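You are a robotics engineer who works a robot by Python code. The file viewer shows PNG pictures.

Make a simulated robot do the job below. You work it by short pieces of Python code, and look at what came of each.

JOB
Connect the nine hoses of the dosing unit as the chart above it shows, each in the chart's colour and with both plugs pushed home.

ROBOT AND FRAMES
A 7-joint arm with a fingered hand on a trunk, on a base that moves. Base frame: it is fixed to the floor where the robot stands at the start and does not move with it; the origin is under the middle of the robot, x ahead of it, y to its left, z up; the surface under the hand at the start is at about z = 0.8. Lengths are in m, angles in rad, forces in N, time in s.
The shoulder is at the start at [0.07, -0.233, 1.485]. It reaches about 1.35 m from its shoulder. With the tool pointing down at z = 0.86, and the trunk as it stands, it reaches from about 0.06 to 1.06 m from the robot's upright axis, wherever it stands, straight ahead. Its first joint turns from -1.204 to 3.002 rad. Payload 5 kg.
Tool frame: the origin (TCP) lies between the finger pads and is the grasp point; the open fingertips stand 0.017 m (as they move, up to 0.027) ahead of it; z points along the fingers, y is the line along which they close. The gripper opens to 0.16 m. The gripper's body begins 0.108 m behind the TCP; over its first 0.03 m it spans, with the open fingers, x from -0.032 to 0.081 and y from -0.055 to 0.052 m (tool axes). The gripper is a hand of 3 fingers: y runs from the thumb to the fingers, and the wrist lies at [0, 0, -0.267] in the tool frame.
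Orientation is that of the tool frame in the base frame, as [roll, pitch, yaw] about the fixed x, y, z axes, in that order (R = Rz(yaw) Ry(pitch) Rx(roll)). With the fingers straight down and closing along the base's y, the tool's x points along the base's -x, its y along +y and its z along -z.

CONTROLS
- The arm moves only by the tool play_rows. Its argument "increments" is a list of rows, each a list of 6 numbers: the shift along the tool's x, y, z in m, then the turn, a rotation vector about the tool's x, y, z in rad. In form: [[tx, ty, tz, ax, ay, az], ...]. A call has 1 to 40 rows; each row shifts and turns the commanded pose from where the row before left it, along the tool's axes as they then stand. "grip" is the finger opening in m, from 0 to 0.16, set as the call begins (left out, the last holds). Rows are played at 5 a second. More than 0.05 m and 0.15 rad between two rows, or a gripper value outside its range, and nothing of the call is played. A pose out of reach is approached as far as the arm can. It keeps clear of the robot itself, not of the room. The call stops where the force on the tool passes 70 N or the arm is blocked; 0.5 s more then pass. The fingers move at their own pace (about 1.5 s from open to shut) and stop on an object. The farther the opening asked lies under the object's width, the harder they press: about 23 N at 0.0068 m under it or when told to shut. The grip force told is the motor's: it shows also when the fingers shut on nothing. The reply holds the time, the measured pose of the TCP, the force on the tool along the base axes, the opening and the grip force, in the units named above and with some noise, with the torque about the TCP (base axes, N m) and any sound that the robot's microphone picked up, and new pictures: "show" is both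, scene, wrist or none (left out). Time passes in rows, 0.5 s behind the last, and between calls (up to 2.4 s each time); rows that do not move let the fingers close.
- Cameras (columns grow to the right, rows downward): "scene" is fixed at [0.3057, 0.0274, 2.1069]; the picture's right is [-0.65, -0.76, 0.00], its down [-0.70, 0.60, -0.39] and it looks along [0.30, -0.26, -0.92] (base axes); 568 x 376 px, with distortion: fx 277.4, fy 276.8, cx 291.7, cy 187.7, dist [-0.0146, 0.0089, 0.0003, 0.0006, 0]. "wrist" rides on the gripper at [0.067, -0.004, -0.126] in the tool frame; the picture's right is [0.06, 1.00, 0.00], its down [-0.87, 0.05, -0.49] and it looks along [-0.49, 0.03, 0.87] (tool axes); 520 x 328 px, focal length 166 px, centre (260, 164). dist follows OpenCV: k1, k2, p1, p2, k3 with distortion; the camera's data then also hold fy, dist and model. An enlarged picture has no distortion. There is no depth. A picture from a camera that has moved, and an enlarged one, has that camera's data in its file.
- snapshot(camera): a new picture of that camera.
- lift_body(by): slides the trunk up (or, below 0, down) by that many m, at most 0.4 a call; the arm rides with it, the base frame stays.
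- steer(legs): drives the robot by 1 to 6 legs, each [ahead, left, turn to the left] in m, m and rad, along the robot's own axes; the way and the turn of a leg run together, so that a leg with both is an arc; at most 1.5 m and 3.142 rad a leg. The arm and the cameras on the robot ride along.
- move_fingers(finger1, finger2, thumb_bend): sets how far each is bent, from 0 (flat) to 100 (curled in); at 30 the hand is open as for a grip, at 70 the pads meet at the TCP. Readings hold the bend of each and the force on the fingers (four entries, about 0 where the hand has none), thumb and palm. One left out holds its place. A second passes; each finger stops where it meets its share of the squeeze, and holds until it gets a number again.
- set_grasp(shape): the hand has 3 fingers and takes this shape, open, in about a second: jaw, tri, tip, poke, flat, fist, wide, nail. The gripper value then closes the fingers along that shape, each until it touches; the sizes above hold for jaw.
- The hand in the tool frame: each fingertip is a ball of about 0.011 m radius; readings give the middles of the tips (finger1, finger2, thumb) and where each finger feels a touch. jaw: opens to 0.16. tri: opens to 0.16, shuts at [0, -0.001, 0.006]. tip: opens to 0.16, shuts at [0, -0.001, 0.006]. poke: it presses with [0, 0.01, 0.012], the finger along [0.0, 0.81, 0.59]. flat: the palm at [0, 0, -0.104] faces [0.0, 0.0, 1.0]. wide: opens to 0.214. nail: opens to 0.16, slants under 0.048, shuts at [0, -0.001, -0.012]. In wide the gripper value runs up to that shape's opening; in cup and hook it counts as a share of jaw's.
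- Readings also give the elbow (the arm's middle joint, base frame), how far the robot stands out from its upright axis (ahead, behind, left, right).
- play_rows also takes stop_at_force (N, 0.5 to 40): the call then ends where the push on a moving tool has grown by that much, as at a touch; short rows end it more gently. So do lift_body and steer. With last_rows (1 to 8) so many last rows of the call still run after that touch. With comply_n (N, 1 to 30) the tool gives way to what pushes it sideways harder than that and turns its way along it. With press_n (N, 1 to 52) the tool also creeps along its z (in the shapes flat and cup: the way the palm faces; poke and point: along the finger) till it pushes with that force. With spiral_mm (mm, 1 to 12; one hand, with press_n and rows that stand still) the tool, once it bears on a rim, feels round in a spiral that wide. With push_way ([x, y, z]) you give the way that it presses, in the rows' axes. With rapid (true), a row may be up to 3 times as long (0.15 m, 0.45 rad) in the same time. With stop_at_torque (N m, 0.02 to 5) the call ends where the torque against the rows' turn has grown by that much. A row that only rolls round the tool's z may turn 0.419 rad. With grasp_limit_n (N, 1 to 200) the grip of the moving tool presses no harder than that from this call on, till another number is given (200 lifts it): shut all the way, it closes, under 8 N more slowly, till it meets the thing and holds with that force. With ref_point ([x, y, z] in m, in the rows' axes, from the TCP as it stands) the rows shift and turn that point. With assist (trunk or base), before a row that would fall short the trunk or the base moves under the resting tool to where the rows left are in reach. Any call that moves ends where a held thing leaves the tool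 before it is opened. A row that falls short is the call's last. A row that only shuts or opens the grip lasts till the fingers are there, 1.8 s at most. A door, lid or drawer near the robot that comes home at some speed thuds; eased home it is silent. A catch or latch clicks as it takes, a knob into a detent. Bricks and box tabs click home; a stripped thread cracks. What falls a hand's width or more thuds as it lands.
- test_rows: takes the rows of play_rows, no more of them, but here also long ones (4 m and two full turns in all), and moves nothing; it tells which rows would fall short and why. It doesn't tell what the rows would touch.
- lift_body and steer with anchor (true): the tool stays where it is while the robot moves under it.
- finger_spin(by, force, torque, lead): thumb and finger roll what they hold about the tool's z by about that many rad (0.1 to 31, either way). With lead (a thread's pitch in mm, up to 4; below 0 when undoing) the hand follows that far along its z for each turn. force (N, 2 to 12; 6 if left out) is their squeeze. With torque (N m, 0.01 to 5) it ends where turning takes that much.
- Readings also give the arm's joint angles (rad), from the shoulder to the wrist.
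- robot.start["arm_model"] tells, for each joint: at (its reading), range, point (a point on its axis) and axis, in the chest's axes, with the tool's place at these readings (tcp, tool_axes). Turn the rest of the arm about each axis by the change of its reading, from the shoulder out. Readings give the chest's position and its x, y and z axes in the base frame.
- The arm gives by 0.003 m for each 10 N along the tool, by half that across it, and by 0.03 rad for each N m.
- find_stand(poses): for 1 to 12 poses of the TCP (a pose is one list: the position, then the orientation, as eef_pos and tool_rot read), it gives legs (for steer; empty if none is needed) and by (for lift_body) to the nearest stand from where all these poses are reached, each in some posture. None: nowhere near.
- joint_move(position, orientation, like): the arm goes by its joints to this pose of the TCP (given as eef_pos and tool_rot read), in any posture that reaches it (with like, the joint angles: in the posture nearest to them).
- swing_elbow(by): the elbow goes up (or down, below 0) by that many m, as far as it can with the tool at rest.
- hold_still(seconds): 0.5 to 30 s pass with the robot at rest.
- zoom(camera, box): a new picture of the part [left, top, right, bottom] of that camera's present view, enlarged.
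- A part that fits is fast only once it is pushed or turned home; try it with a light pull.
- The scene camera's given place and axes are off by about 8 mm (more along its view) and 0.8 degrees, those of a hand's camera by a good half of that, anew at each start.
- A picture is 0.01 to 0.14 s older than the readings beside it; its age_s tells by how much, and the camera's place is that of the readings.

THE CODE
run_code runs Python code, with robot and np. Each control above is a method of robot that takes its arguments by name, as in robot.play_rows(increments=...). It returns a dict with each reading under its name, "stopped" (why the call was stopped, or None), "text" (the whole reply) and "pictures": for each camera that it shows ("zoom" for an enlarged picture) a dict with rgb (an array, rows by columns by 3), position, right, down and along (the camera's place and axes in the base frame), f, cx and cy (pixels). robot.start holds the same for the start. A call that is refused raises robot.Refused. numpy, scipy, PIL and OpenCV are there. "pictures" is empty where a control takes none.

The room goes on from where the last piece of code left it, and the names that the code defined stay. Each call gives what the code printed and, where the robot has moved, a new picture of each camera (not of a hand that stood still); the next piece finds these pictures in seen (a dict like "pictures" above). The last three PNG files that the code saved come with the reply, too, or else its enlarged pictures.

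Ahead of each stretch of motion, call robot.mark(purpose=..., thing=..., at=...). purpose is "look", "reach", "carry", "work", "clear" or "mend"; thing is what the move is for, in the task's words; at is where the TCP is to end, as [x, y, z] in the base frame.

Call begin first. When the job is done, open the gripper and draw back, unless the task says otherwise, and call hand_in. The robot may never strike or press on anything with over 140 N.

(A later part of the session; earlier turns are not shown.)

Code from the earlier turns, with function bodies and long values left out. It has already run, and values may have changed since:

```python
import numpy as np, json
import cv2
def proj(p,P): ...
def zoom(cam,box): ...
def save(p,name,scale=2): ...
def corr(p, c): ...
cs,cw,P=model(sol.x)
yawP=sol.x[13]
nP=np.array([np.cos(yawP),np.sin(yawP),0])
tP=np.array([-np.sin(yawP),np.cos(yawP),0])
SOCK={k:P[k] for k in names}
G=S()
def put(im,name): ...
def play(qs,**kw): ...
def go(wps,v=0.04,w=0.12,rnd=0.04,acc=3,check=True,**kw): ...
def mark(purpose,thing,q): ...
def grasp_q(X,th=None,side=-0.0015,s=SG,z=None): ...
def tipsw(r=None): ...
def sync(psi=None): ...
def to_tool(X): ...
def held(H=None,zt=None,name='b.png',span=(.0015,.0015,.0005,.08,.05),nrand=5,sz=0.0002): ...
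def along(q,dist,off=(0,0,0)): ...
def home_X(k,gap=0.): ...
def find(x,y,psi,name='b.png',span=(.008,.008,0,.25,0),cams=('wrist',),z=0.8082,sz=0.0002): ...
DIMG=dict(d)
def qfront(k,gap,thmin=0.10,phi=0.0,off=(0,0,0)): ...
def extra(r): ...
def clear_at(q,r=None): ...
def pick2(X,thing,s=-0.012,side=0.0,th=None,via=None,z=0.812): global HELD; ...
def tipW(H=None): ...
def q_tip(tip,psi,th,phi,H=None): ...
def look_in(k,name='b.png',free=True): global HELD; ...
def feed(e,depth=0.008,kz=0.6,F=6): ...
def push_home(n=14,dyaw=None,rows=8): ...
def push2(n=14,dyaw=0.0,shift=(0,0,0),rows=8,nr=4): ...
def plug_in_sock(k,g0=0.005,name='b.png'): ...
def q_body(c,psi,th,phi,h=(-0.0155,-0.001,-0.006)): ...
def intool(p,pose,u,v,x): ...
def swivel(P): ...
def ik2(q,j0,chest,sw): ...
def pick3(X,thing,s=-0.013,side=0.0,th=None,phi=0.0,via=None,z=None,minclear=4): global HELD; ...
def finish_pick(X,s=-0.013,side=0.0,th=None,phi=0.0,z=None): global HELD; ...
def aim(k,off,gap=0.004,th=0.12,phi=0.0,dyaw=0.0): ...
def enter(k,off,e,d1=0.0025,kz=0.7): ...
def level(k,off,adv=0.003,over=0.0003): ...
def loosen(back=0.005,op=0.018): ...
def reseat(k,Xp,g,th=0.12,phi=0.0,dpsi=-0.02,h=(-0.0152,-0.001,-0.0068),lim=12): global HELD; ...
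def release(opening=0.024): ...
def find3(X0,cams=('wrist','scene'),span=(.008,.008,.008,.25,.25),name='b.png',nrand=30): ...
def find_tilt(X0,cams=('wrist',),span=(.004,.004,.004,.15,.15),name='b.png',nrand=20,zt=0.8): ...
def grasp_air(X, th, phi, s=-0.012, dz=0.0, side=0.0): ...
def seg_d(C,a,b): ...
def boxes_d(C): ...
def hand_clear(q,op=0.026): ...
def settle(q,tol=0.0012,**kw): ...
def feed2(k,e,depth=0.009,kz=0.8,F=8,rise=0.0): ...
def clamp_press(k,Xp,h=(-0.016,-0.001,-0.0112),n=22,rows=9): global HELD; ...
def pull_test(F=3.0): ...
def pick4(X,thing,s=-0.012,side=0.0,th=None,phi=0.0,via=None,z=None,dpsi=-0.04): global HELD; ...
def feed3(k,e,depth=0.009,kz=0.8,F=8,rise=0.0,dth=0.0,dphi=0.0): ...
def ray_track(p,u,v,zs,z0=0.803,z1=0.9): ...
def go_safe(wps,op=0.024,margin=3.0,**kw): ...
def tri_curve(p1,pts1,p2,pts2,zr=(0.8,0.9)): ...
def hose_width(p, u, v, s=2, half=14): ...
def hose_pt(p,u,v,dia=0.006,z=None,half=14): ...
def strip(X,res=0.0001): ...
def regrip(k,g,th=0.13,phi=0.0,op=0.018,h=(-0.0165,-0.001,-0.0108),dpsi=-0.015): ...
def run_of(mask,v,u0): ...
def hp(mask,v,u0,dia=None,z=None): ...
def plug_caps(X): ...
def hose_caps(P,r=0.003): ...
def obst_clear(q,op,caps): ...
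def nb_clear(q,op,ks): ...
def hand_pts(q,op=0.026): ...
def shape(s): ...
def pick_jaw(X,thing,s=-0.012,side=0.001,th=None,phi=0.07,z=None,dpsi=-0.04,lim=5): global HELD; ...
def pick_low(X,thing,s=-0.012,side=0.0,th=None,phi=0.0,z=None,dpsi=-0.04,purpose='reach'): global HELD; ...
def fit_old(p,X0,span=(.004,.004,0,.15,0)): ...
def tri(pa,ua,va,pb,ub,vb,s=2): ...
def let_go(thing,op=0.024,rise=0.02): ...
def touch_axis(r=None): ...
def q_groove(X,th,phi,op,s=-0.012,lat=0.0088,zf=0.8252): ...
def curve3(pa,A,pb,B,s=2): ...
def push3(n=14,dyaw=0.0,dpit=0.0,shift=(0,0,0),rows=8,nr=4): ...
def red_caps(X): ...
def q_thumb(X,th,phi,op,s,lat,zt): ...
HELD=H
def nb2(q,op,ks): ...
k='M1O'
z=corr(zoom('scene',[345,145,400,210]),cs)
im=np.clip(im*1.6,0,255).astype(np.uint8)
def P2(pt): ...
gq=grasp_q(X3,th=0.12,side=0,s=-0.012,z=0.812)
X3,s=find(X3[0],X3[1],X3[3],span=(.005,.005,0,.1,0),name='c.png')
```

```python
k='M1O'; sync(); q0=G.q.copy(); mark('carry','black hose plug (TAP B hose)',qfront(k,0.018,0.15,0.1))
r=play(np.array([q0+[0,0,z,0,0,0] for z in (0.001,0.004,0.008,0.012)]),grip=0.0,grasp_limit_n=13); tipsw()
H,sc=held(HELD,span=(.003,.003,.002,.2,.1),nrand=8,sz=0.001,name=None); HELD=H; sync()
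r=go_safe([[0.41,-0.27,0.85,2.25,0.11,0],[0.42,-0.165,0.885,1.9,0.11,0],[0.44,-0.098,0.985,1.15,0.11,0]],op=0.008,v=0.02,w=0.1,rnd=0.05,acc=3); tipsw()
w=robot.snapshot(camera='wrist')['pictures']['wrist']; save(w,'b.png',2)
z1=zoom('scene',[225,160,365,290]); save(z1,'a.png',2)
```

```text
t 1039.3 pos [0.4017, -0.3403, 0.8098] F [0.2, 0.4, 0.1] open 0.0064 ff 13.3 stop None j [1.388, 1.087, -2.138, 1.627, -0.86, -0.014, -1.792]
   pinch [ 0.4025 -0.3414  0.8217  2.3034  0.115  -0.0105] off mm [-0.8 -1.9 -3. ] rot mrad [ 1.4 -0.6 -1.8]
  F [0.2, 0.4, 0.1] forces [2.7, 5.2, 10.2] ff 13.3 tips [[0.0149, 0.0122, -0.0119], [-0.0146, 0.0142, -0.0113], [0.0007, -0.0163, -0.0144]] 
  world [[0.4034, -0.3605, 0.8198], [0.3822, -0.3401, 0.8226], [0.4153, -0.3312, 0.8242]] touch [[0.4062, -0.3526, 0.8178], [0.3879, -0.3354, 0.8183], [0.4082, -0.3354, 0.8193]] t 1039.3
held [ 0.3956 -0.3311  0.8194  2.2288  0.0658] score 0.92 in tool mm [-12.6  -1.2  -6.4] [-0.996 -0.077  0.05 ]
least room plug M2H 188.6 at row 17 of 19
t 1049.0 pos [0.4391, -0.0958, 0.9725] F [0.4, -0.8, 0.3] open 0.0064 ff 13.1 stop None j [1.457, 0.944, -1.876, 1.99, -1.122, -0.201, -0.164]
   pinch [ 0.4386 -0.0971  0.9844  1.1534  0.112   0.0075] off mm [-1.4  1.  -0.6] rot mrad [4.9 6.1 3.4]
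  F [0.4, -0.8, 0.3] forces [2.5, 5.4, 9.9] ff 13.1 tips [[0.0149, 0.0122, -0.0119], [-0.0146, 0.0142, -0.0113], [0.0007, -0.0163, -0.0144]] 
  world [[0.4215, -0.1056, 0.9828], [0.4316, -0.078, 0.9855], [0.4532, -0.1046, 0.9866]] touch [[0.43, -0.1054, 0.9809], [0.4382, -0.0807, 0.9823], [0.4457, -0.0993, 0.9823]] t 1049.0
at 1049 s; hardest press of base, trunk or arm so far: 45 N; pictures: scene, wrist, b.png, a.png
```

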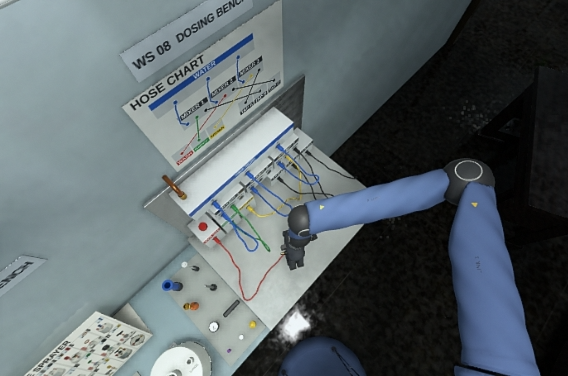

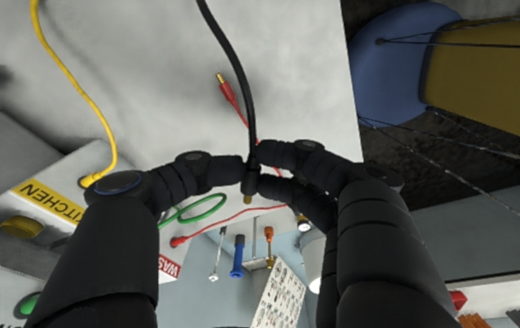

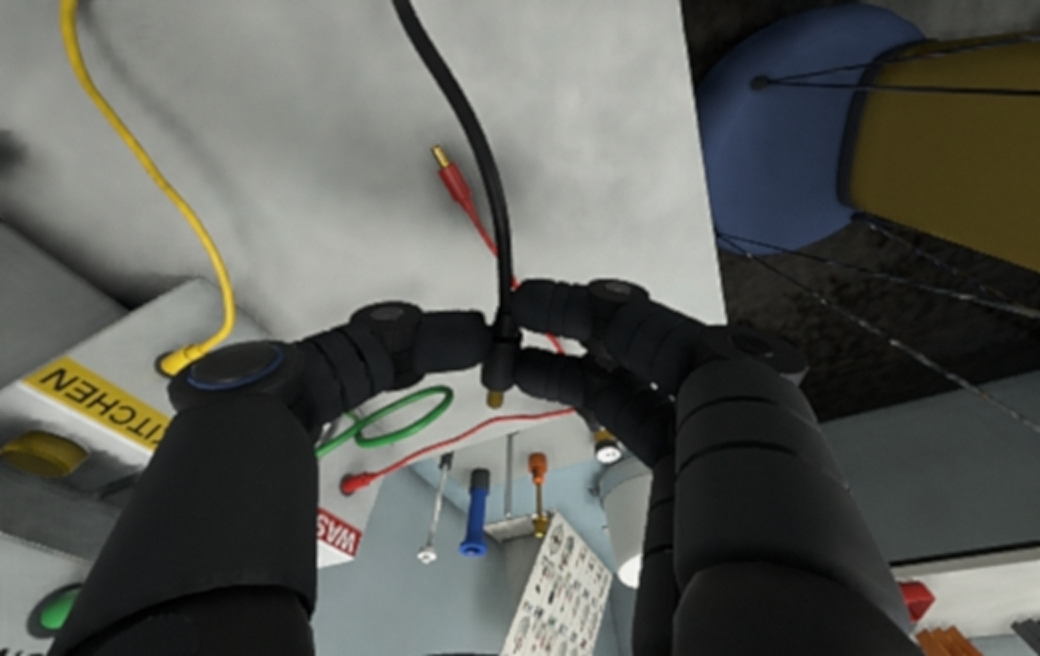

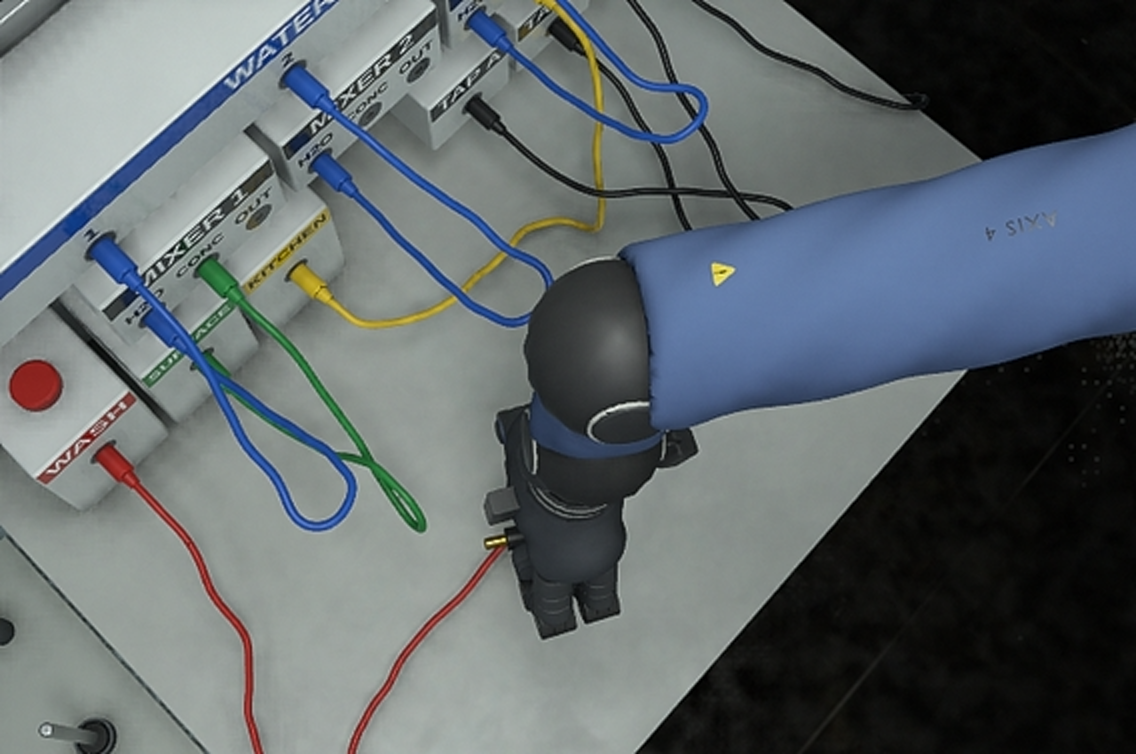

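```python
sync()
r=go_safe([[0.53,-0.082,1.0,0.7,0.12,0.02],[0.605,-0.085,1.037,0.27,0.14,0.06]],op=0.008,v=0.016,w=0.09,rnd=0.04,acc=3); tipsw()
H,sc=held(HELD,span=(.003,.003,.002,.2,.15),nrand=10,sz=0.001,name=None); HELD=H; sync()
w=robot.snapshot(camera='wrist')['pictures']['wrist']; save(w,'b.png',2)
z1=zoom('scene',[215,160,335,280]); save(z1,'a.png',2)
```

```text
least room plug M1C 66.3 at row 13 of 14
t 1052.3 pos [0.6061, -0.0853, 1.0248] F [-0.2, -0.3, -0.4] open 0.0064 ff 13.3 stop None j [1.48, 0.799, -1.747, 1.689, -1.194, -0.138, 0.597]
   pinch [ 0.6046 -0.0863  1.0367  0.2673  0.1392  0.0481] off mm [-0.3 -1.4 -0.3] rot mrad [-11.7  -2.3  -2.6]
  F [-0.2, -0.3, -0.4] forces [2.3, 5.5, 9.7] ff 13.3 tips [[0.0149, 0.0122, -0.0119], [-0.0146, 0.0142, -0.0113], [0.0007, -0.0163, -0.0144]] 
  world [[0.5872, -0.0783, 1.0351], [0.615, -0.0688, 1.0387], [0.608, -0.1024, 1.0382]] touch [[0.5926, -0.084, 1.0323], [0.6165, -0.0757, 1.0362], [0.6074, -0.0921, 1.034]] t 1052.3
held [ 0.6165 -0.0833  1.0336  0.1858  0.1138] score 0.96 in tool mm [-12.5  -1.1  -6.2] [-0.997 -0.076  0.019]
at 1052 s; hardest press of base, trunk or arm so far: 45 N; pictures: scene, wrist, b.png, a.png
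```

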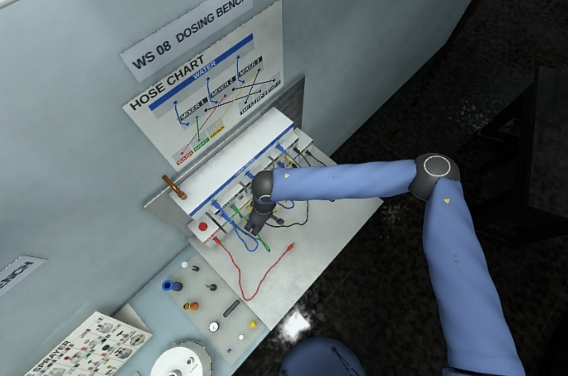

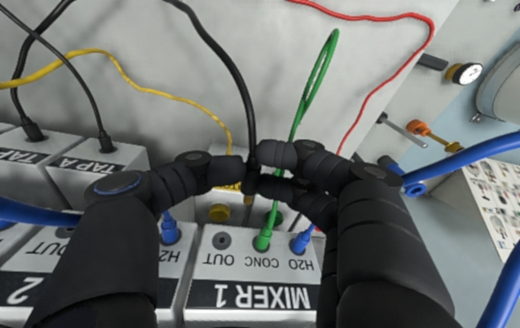

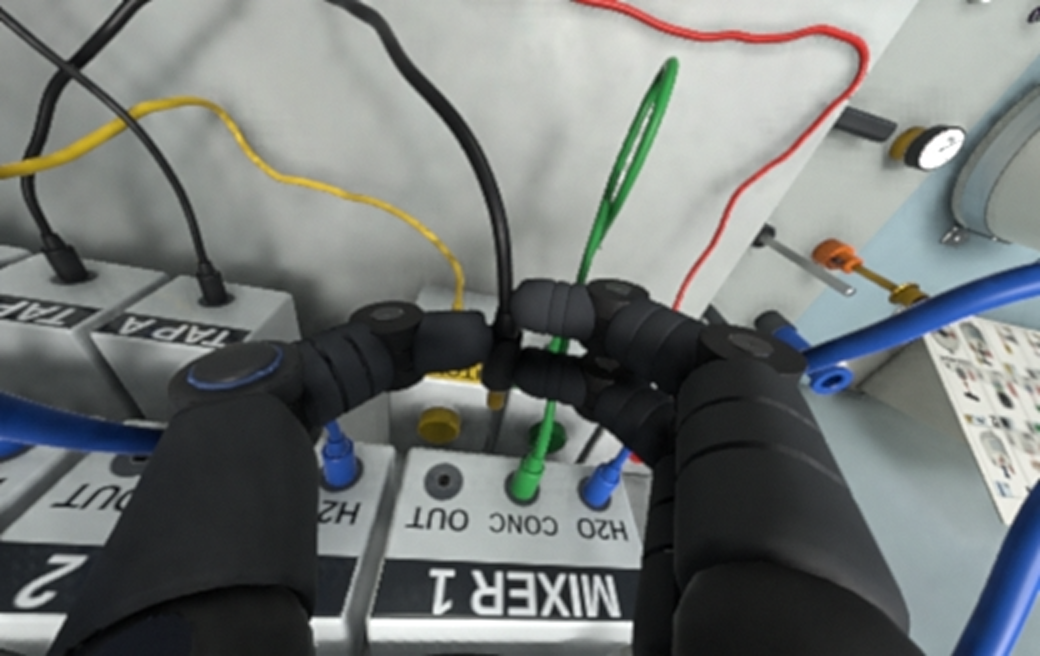

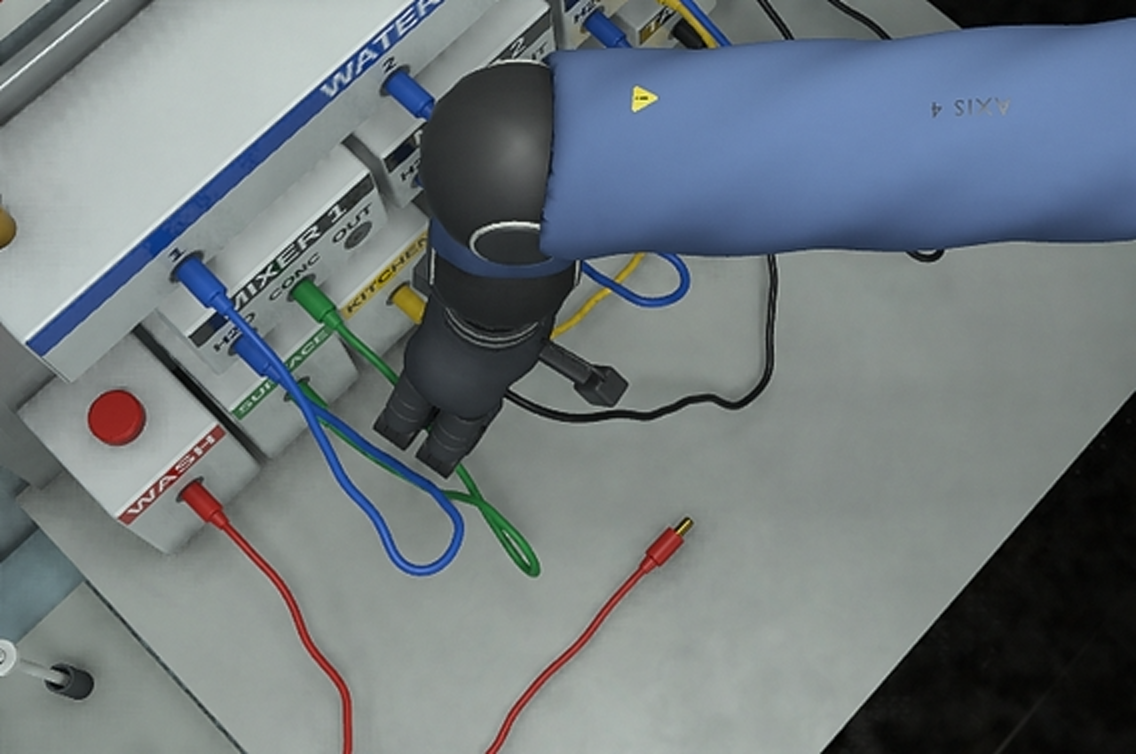

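```python
qf=qfront(k,0.018,0.14,0.08); print(qf.round(3),nb2(along(qf,0.026),0.006,['M1C','M2H','W2']),clear_at(along(qf,0.026)))
r=go([along(qf,-0.025,(0,0,0.003)),qf],v=0.012,w=0.06,rnd=0.015,acc=2,check=False,stop_at_force=5); extra(r); tipsw()
OFF,e,inl=look_in(k,free=True)
z1=zoom('scene',[225,160,295,230]); save(z1,'a.png',2)
```

```text
[ 0.674 -0.091  1.028  0.181  0.141  0.08 ] [-1.9, 0.4, -8.6] {'j5': np.float64(106.4), 'fore': np.float64(125.4), 'l56': np.float64(62.1), 'j6': np.float64(27.1), 'l7': np.float64(12.7)}
t 1055.7 pos [0.6766, -0.0894, 1.0156] F [-1.5, -0.3, -0.1] open 0.0064 ff 12.5 stop None j [1.466, 0.726, -1.731, 1.485, -1.169, -0.075, 0.571]
   pinch [ 0.6751 -0.0907  1.0274  0.1774  0.1435  0.0817] off mm [ 0.7  0.2 -0.8] rot mrad [ 2.2 -2.4 -3.9]
  F [-1.5, -0.3, -0.1] forces [2.3, 5.5, 9.8] ff 12.5 tips [[0.0149, 0.0122, -0.0119], [-0.0146, 0.0142, -0.0113], [0.0007, -0.0163, -0.0144]] 
  world [[0.6584, -0.0811, 1.0262], [0.6869, -0.0743, 1.03], [0.677, -0.107, 1.0284]] touch [[0.6643, -0.088, 1.0235], [0.6883, -0.0806, 1.0269], [0.6777, -0.0971, 1.025]] t 1055.7
held [ 0.6876 -0.0888  1.0246  0.0856  0.1253] score 0.93 in tool mm [-12.6  -1.2  -6. ] [-0.997 -0.079  0.011]
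tip rel socket mm: in -17.8 left 0.3 up 0.7 | yaw -0.010 pitch 0.125
socket seen: left -0.2 up 0.2  r 12.1 inl 0.94
  tip rel SEEN socket: in -17.8 left 0.4 up 0.5
at 1056 s; hardest press of base, trunk or arm so far: 45 N; pictures: scene, wrist, b.png, a.png
```

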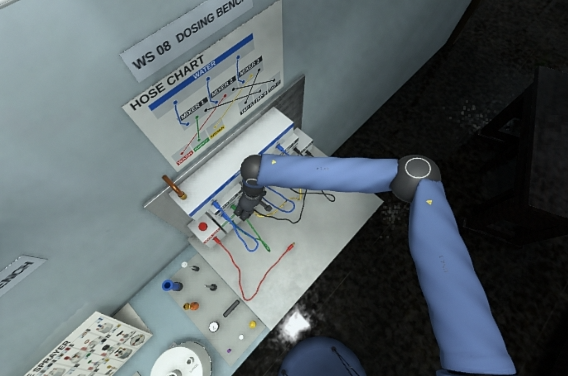

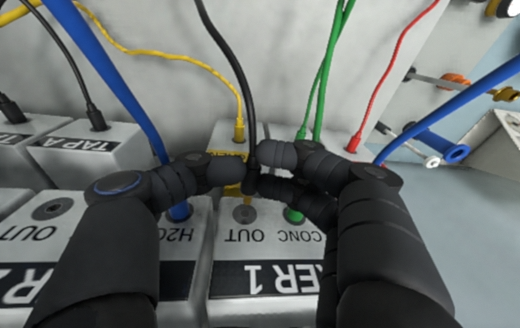

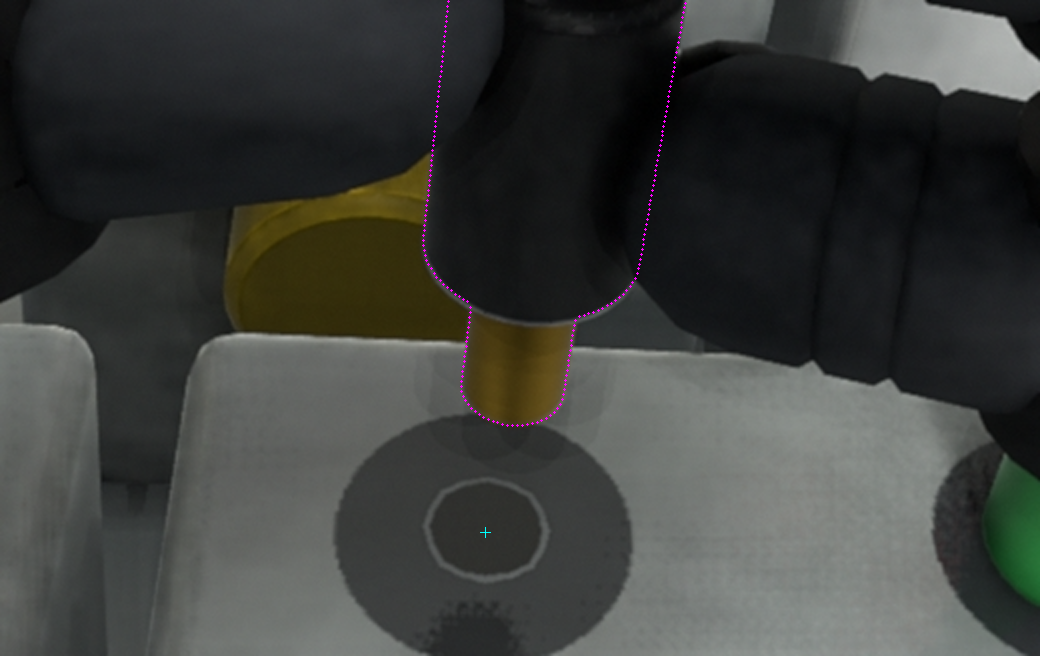

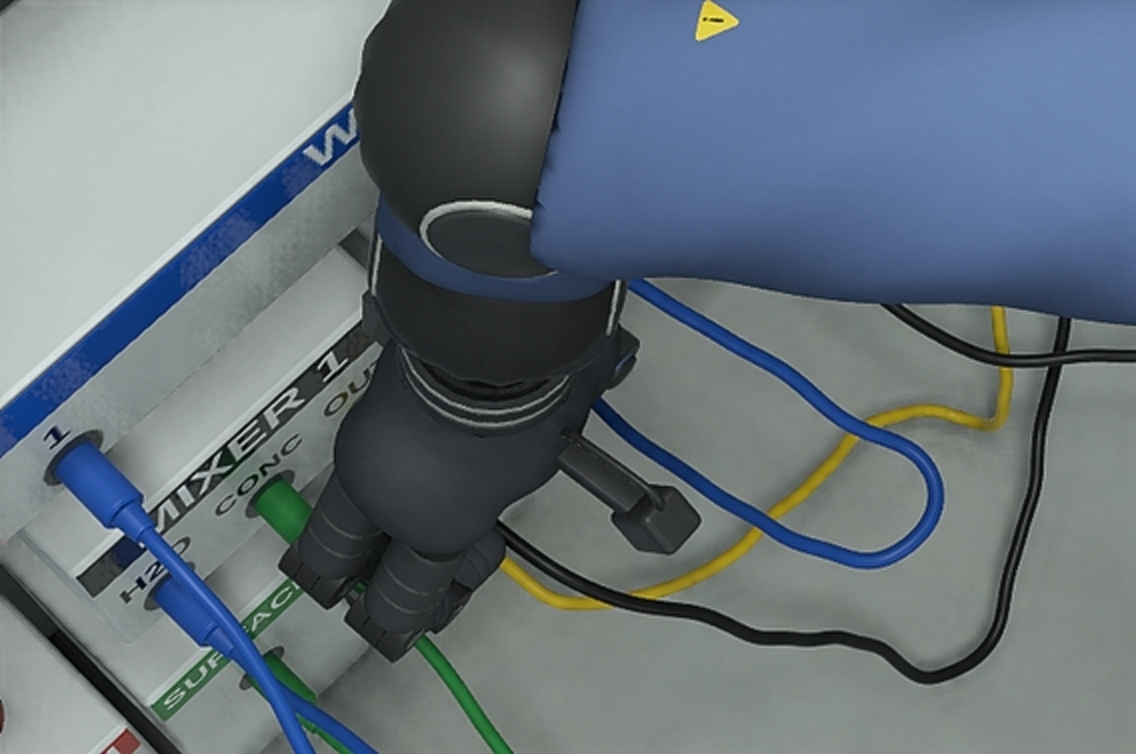

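```python
mark('work','black hose plug into MIXER 1 OUT',along(G.q,0.03))
OFF,e,inl=aim(k,OFF+[0,0,0.0005],0.005,0.13,0.1,dyaw=-0.02); tipsw()
z1=zoom('scene',[225,160,295,230]); save(z1,'a.png',2)
```

```text
aim [ 0.6871 -0.0892  1.0295  0.1664  0.13    0.1   ] plug pitch 0.110 {'j5': np.float64(105.1), 'fore': np.float64(120.9), 'l56': np.float64(60.1), 'j6': np.float64(23.8), 'l7': np.float64(4.2)}
t 1056.8 pos [0.6892, -0.0869, 1.0154] F [-2.1, 1.6, -0.6] open 0.0065 ff 12.7 stop None j [1.461, 0.709, -1.723, 1.438, -1.168, -0.047, 0.552]
   pinch [ 0.6878 -0.0883  1.0272  0.1686  0.1397  0.0996] off mm [ 0.7  0.9 -2.2] rot mrad [ 1.2 -9.6  1.2]
held [ 0.7002 -0.0879  1.0256  0.0762  0.1295] score 0.87 in tool mm [-12.6  -1.2  -5.9] [-0.997 -0.08  -0.001]
tip rel socket mm: in -5.2 left -0.3 up 1.7 | yaw -0.019 pitch 0.129
socket seen: left -0.6 up 0.5  r 12.2 inl 0.90
  tip rel SEEN socket: in -5.2 left 0.3 up 1.2
  F [-2.2, 0.9, -1.1] forces [2.3, 5.6, 9.8] ff 13.3 tips [[0.0149, 0.0122, -0.0119], [-0.0146, 0.0142, -0.0113], [0.0007, -0.0163, -0.0144]] 
  world [[0.6714, -0.0788, 1.0264], [0.7001, -0.0723, 1.0301], [0.6898, -0.1049, 1.028]] touch [[0.6767, -0.0846, 1.0231], [0.7004, -0.079, 1.027], [0.6903, -0.0945, 1.0252]] t 1057.5
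at 1058 s; hardest press of base, trunk or arm so far: 45 N; pictures: scene, wrist, b.png, a.png
```

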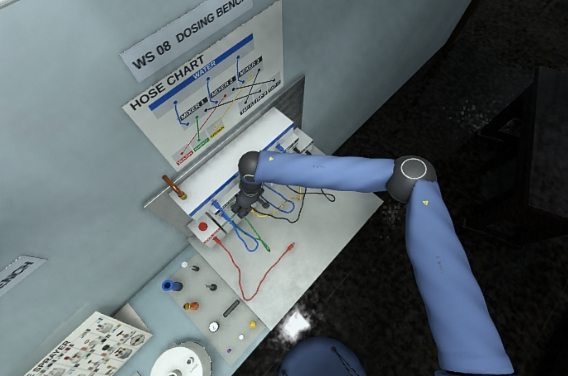

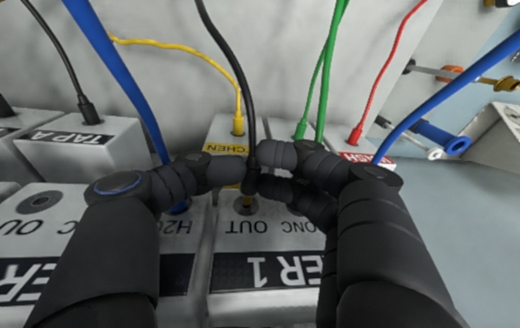

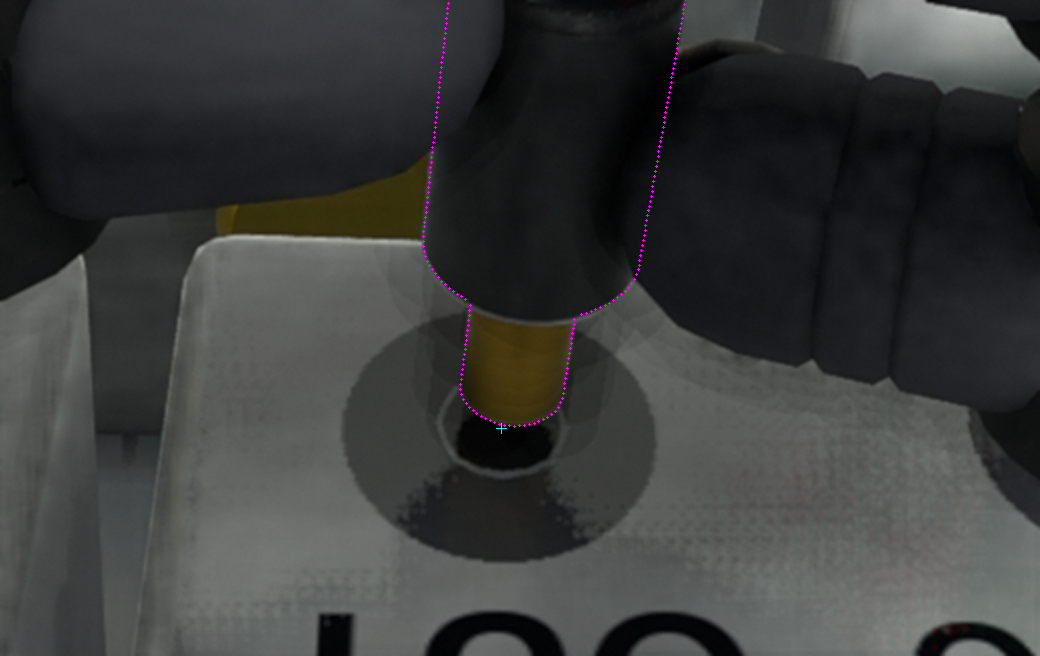

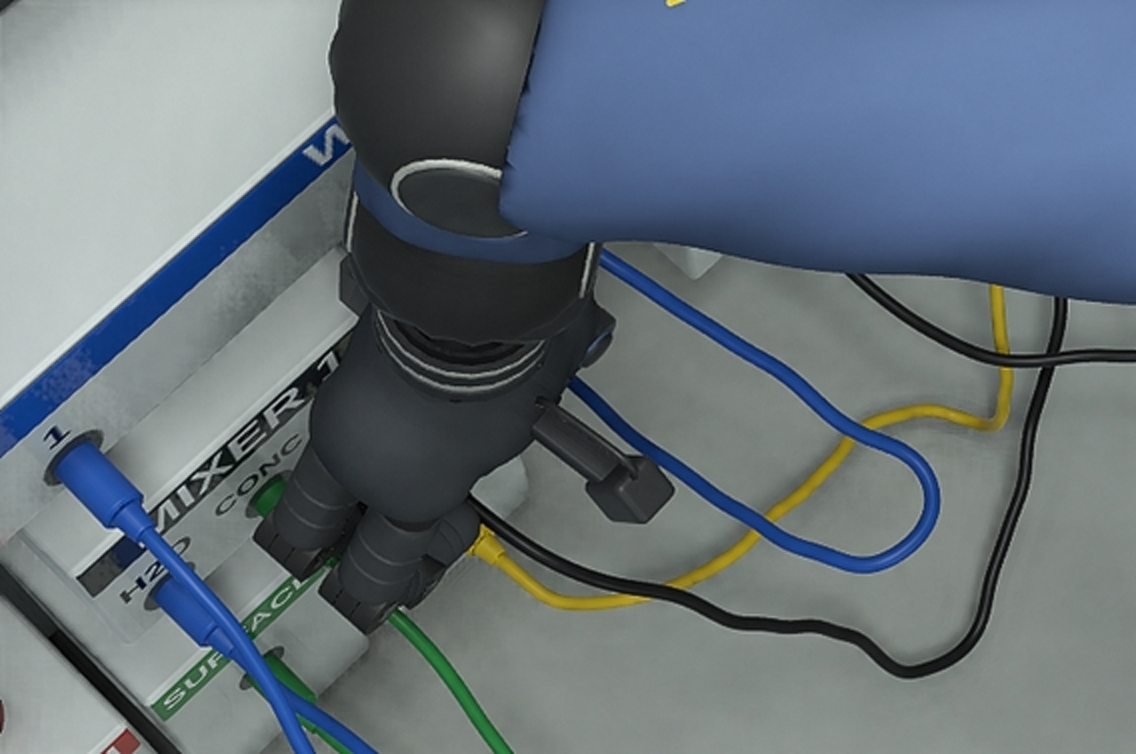

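```python
d=feed3(k,e,depth=0.007,kz=0.6,F=6,rise=0.003,dth=0.01)
Xp,g=plug_in_sock(k,max(0.002,0.014-d)); touch_axis(); print(G.last.get('moment'))
```

```text
t 1059.0 pos [0.6959, -0.0862, 1.0152] F [-1.6, 1.2, 1.5] open 0.0065 ff 13.1 stop stopped in row 5: the force on the tool changed by as much as was asked; the commanded pose now lies on the row's line, as far along as the tool got j [1.464, 0.703, -1.733, 1.426, -1.15, -0.045, 0.55]
   pinch [ 0.6943 -0.0877  1.027   0.1634  0.1477  0.0995] off mm [0. 0. 0.] rot mrad [0. 0. 0.]
  F [-1.6, 1.2, 1.5] forces [1.7, 11.0, 11.1] ff 13.1 tips [[0.0149, 0.0122, -0.0119], [-0.015, 0.0139, -0.0117], [0.0007, -0.0163, -0.0144]] 
  world [[0.6778, -0.0778, 1.0259], [0.7068, -0.0718, 1.0303], [0.696, -0.104, 1.0277]] touch [[0.6834, -0.0845, 1.0229], [0.7087, -0.0794, 1.0267], [0.6969, -0.0934, 1.0243]] t 1059.0
fed: tip in 1.5 left -0.2 up 1.2
M1O gap 11.9 mm yaw 0.006 pitch 0.070 score 0.86 in tool [-12.9  -1.2  -5.9] [-0.996 -0.058  0.07 ]
touch (in,up) mm [(-48.9, -1.7), (-23.3, 2.0), (-36.3, -0.4)]
[-0.04, -0.38, -0.1]
at 1059 s; hardest press of base, trunk or arm so far: 45 N; pictures: scene, wrist, b.png
```

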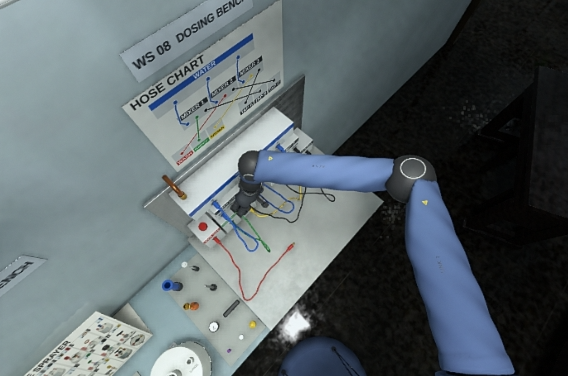

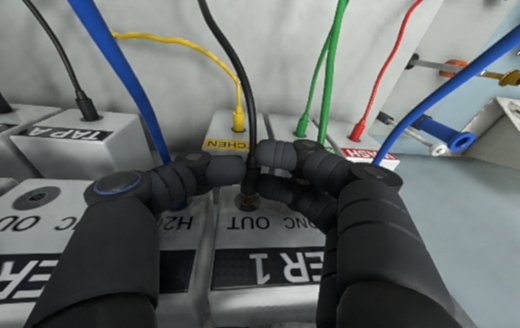

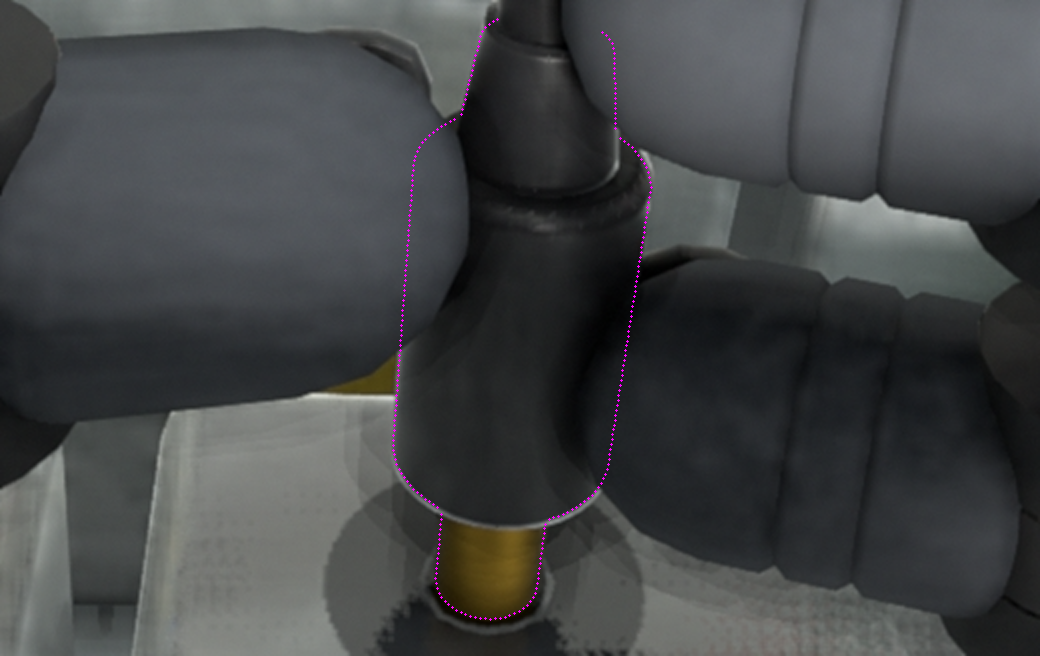

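```python
HELD=to_tool(Xp); r=push3(8,dyaw=-0.015,dpit=0.02,shift=(0,0,0.0022),rows=7,nr=3)
Xp,g=plug_in_sock(k,0.008); touch_axis()
```

```text
press went in 1.8 left -0.2 up -0.2 | stop: None [-5.44, -0.91, 0.49] [-0.03, -0.28, -0.03] [ 0.695 -0.089  1.029  0.16   0.159  0.099]
  F [-7.2, 0.1, 0.3] forces [2.4, 9.8, 11.3] ff 12.6 tips [[0.0149, 0.0122, -0.0119], [-0.015, 0.0139, -0.0117], [0.0007, -0.0163, -0.0144]] 
  world [[0.6806, -0.0766, 1.0269], [0.7096, -0.0708, 1.0315], [0.6985, -0.103, 1.0287]] touch [[0.686, -0.0829, 1.0238], [0.7115, -0.079, 1.0283], [0.6986, -0.0929, 1.0249]] t 1060.6
M1O gap 9.9 mm yaw 0.007 pitch 0.098 score 0.76 in tool [-13.2  -1.1  -5.3] [-0.997 -0.047  0.055]
touch (in,up) mm [(-47.3, -2.2), (-21.6, 2.4), (-35.7, -1.1)]
at 1061 s; hardest press of base, trunk or arm so far: 45 N; pictures: scene, wrist, b.png
```

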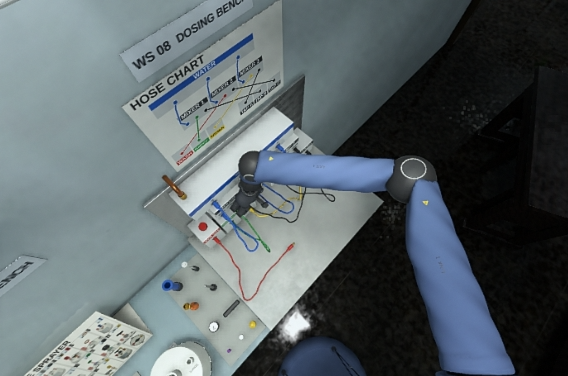

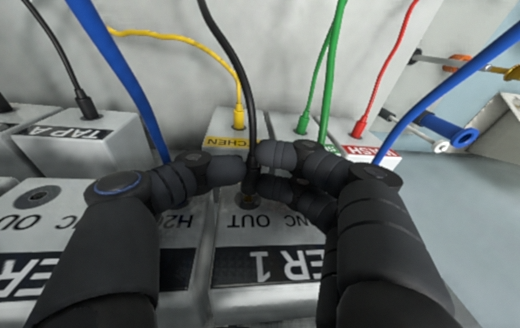

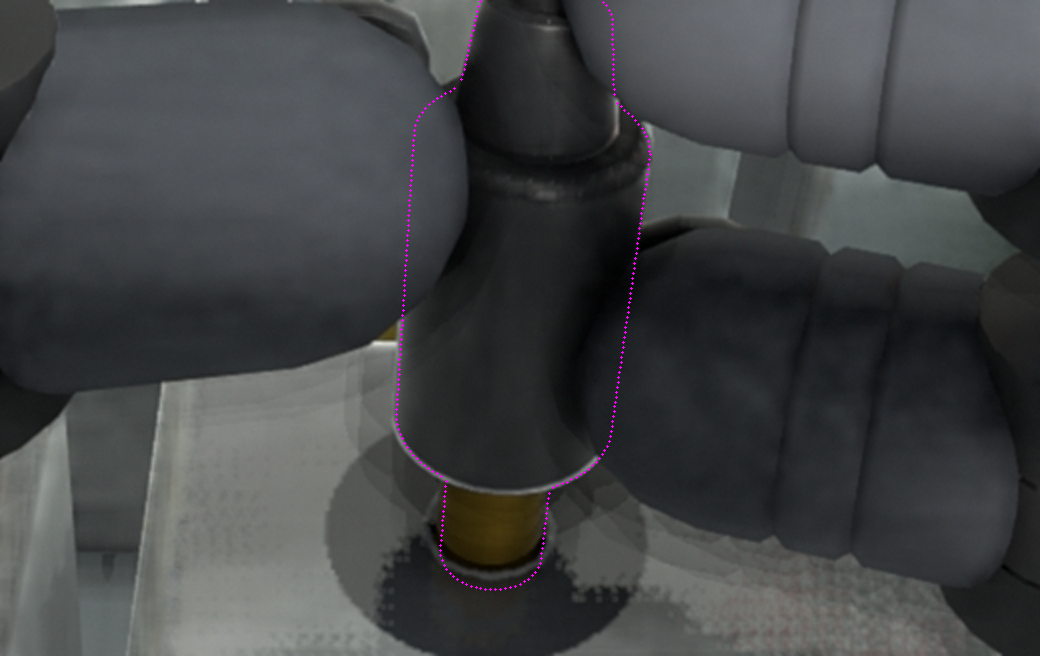

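```python
sync(); print(G.q.round(4),nb2(G.q,0.0065,['M1C','M2H','W2']))
z2=zoom('wrist',[250,130,380,250]); im=np.clip(cv2.resize(z2['rgb'],None,fx=2,fy=2,interpolation=cv2.INTER_CUBIC)*1.7,0,255).astype(np.uint8); put(im,'b.png')
z1=zoom('scene',[228,195,258,225]); im=np.clip(cv2.resize(z1['rgb'],None,fx=2,fy=2,interpolation=cv2.INTER_CUBIC)*1.5,0,255).astype(np.uint8); put(im,'a.png')
```

```text
[ 0.6953 -0.0891  1.0294  0.1596  0.1586  0.0986] [0.1, 2.2, -5.4]
at 1061 s; hardest press of base, trunk or arm so far: 45 N; pictures: b.png, a.png
```

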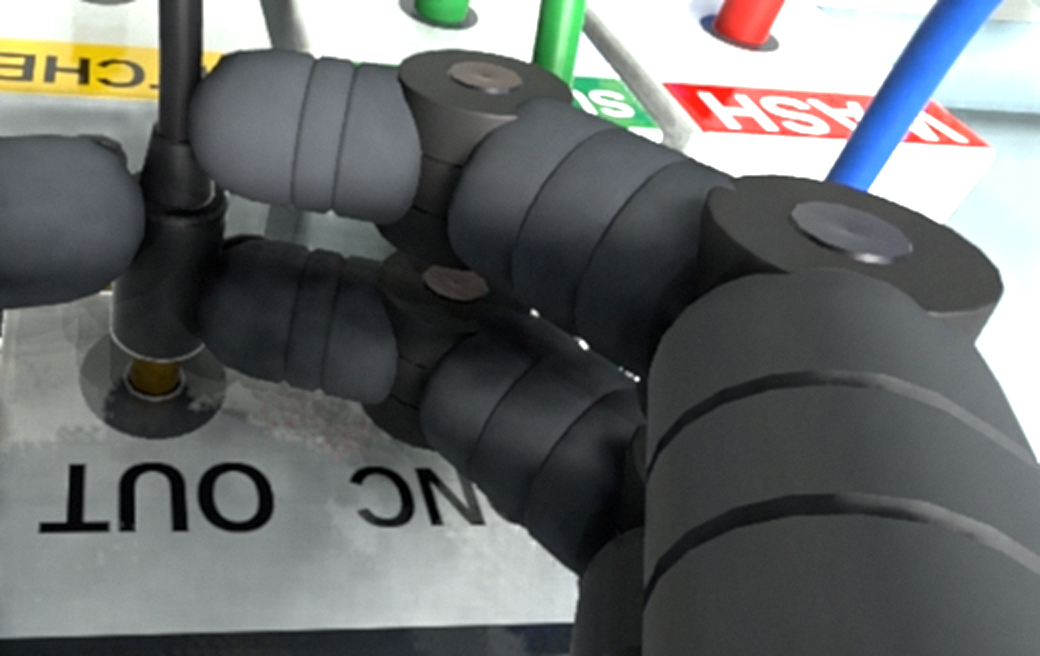

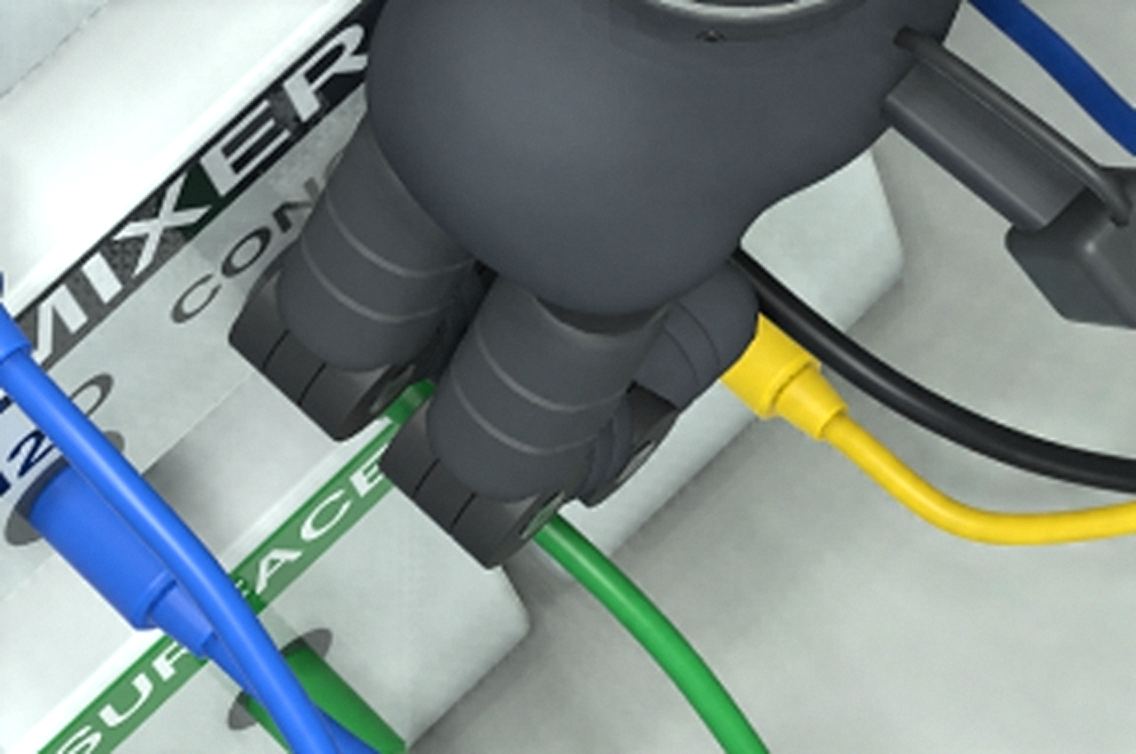

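```python
def push4(n=14,dyaw=0.0,dpit=0.0,droll=0.0,shift=(0,0,0),rows=8,nr=4):
    sync(); p,R=G.p,G.R
    w=R.T@(np.array([0,0,dyaw])-tP*dpit+nP*droll)/nr; t=R.T@np.array(shift)/nr
    inc=[[*map(float,t),*map(float,w)]]*nr+[[0,0,0,0,0,0]]*(rows-nr)
    r=robot.play_rows(increments=inc,press_n=n,push_way=[float(v) for v in R.T@nP],ref_point=[float(v) for v in HELD[0]]); G.last=r; sync(); d=G.p-p
    print('press went in %.1f left %.1f up %.1f'%(d@nP*1000,d@tP*1000,d[2]*1000),'| stop:',r['stopped'],r.get('mean force'),r.get('moment'),G.q.round(3)); extra(r); tipsw(); return r
HELD=to_tool(Xp); r=push4(8,dyaw=-0.01,dpit=0.015,droll=0.035,shift=(0,0,0.0025),rows=8,nr=3)
Xp,g=plug_in_sock(k,0.007); touch_axis(); print(nb2(G.q,0.0065,['M1C','M2H','W2']))
```

```text
press went in 2.3 left 0.6 up 0.7 | stop: None [-6.39, 2.05, -1.75] [-0.46, -0.15, -0.14] [ 0.697 -0.089  1.03   0.149  0.17   0.12 ]
  F [-6.5, 2.1, -1.5] forces [3.2, 5.0, 12.4] ff 12.8 tips [[0.0149, 0.0122, -0.0119], [-0.0148, 0.0143, -0.0109], [0.0007, -0.0163, -0.0144]] 
  world [[0.6827, -0.0775, 1.0289], [0.7116, -0.0715, 1.0332], [0.7004, -0.104, 1.0303]] touch [[0.6881, -0.0844, 1.0252], [0.7121, -0.0797, 1.0294], [0.7026, -0.0932, 1.0251]] t 1062.4
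M1O gap 7.9 mm yaw -0.013 pitch 0.123 score 0.88 in tool [-12.5  -0.9  -4.2] [-0.998 -0.049  0.041]
touch (in,up) mm [(-44.8, -1.8), (-20.5, 2.3), (-31.2, -2.0)]
[1.4, 2.0, -7.1]
at 1068 s; hardest press of base, trunk or arm so far: 45 N; pictures: scene, wrist, b.png
```

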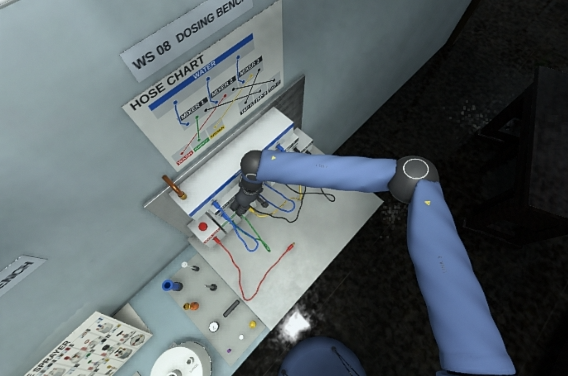

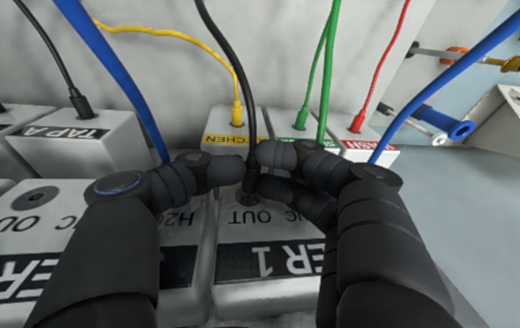

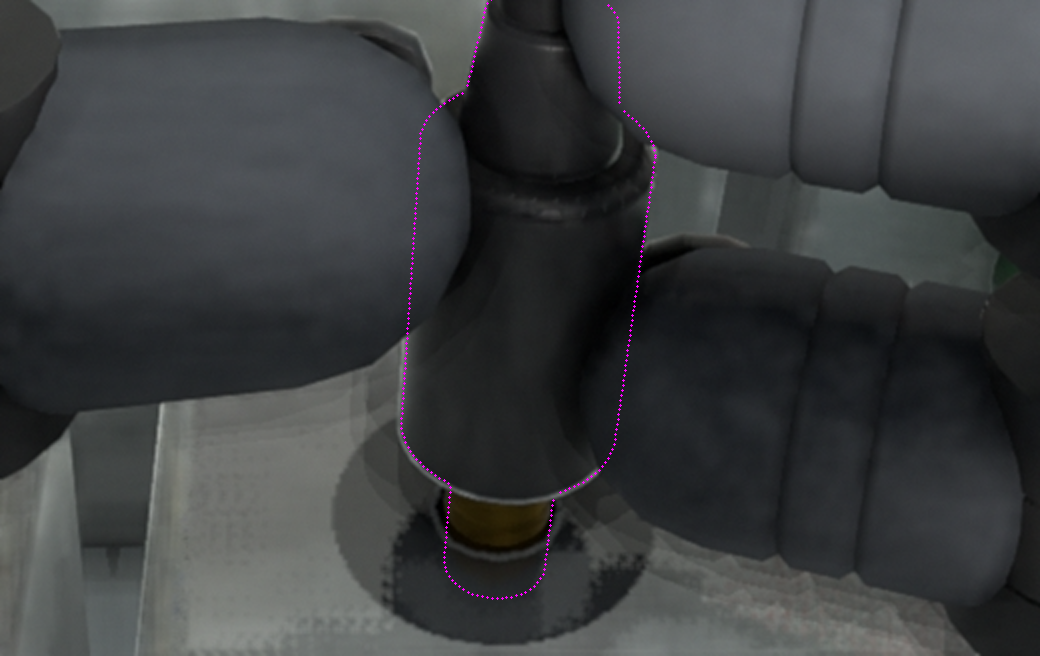

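```python
Xp,g=regrip(k,g,th=0.225,phi=0.15,op=0.0135,dpsi=-0.06,h=(-0.0165,-0.001,-0.007)); tipsw(); print(G.last.get('moment'),nb2(G.q,0.0135,['M1C','M2H','W2']))
```

```text
regrip [ 0.694  -0.0868  1.0287  0.0352  0.225   0.15  ] room at home {'l7': 24.8, 'unit': 2.4, 'plug W2': -1.6}
t 1071.2 pos [0.6977, -0.0845, 1.0176] F [1.2, 1.0, 1.3] open 0.0135 ff 0.0 stop None j [1.426, 0.759, -1.684, 1.499, -1.077, -0.115, 0.677]
   pinch [ 0.6952 -0.0864  1.0292  0.0414  0.2207  0.1558] off mm [3.2 0.7 0.5] rot mrad [5.6 4.5 6.8]
M1O gap 7.4 mm yaw 0.036 pitch 0.140 score 0.84 in tool [-16.8  -2.   -2.5] [-0.989  0.112  0.098]
  F [1.2, 1.0, 1.3] forces [0.0, 0.0, 0.7] ff 0.0 tips [[0.015, 0.0166, -0.0108], [-0.0152, 0.0172, -0.012], [-0.0003, -0.0199, -0.0132]] 
  world [[0.6801, -0.0699, 1.0273], [0.7093, -0.0693, 1.0351], [0.696, -0.1063, 1.0273]] touch [None, None, [0.7004, -0.0956, 1.0251]] t 1071.2
[-0.13, 0.08, 0.04] [2.7, 2.5, 6.1]
at 1072 s; hardest press of base, trunk or arm so far: 45 N; pictures: scene, wrist, b.png
```

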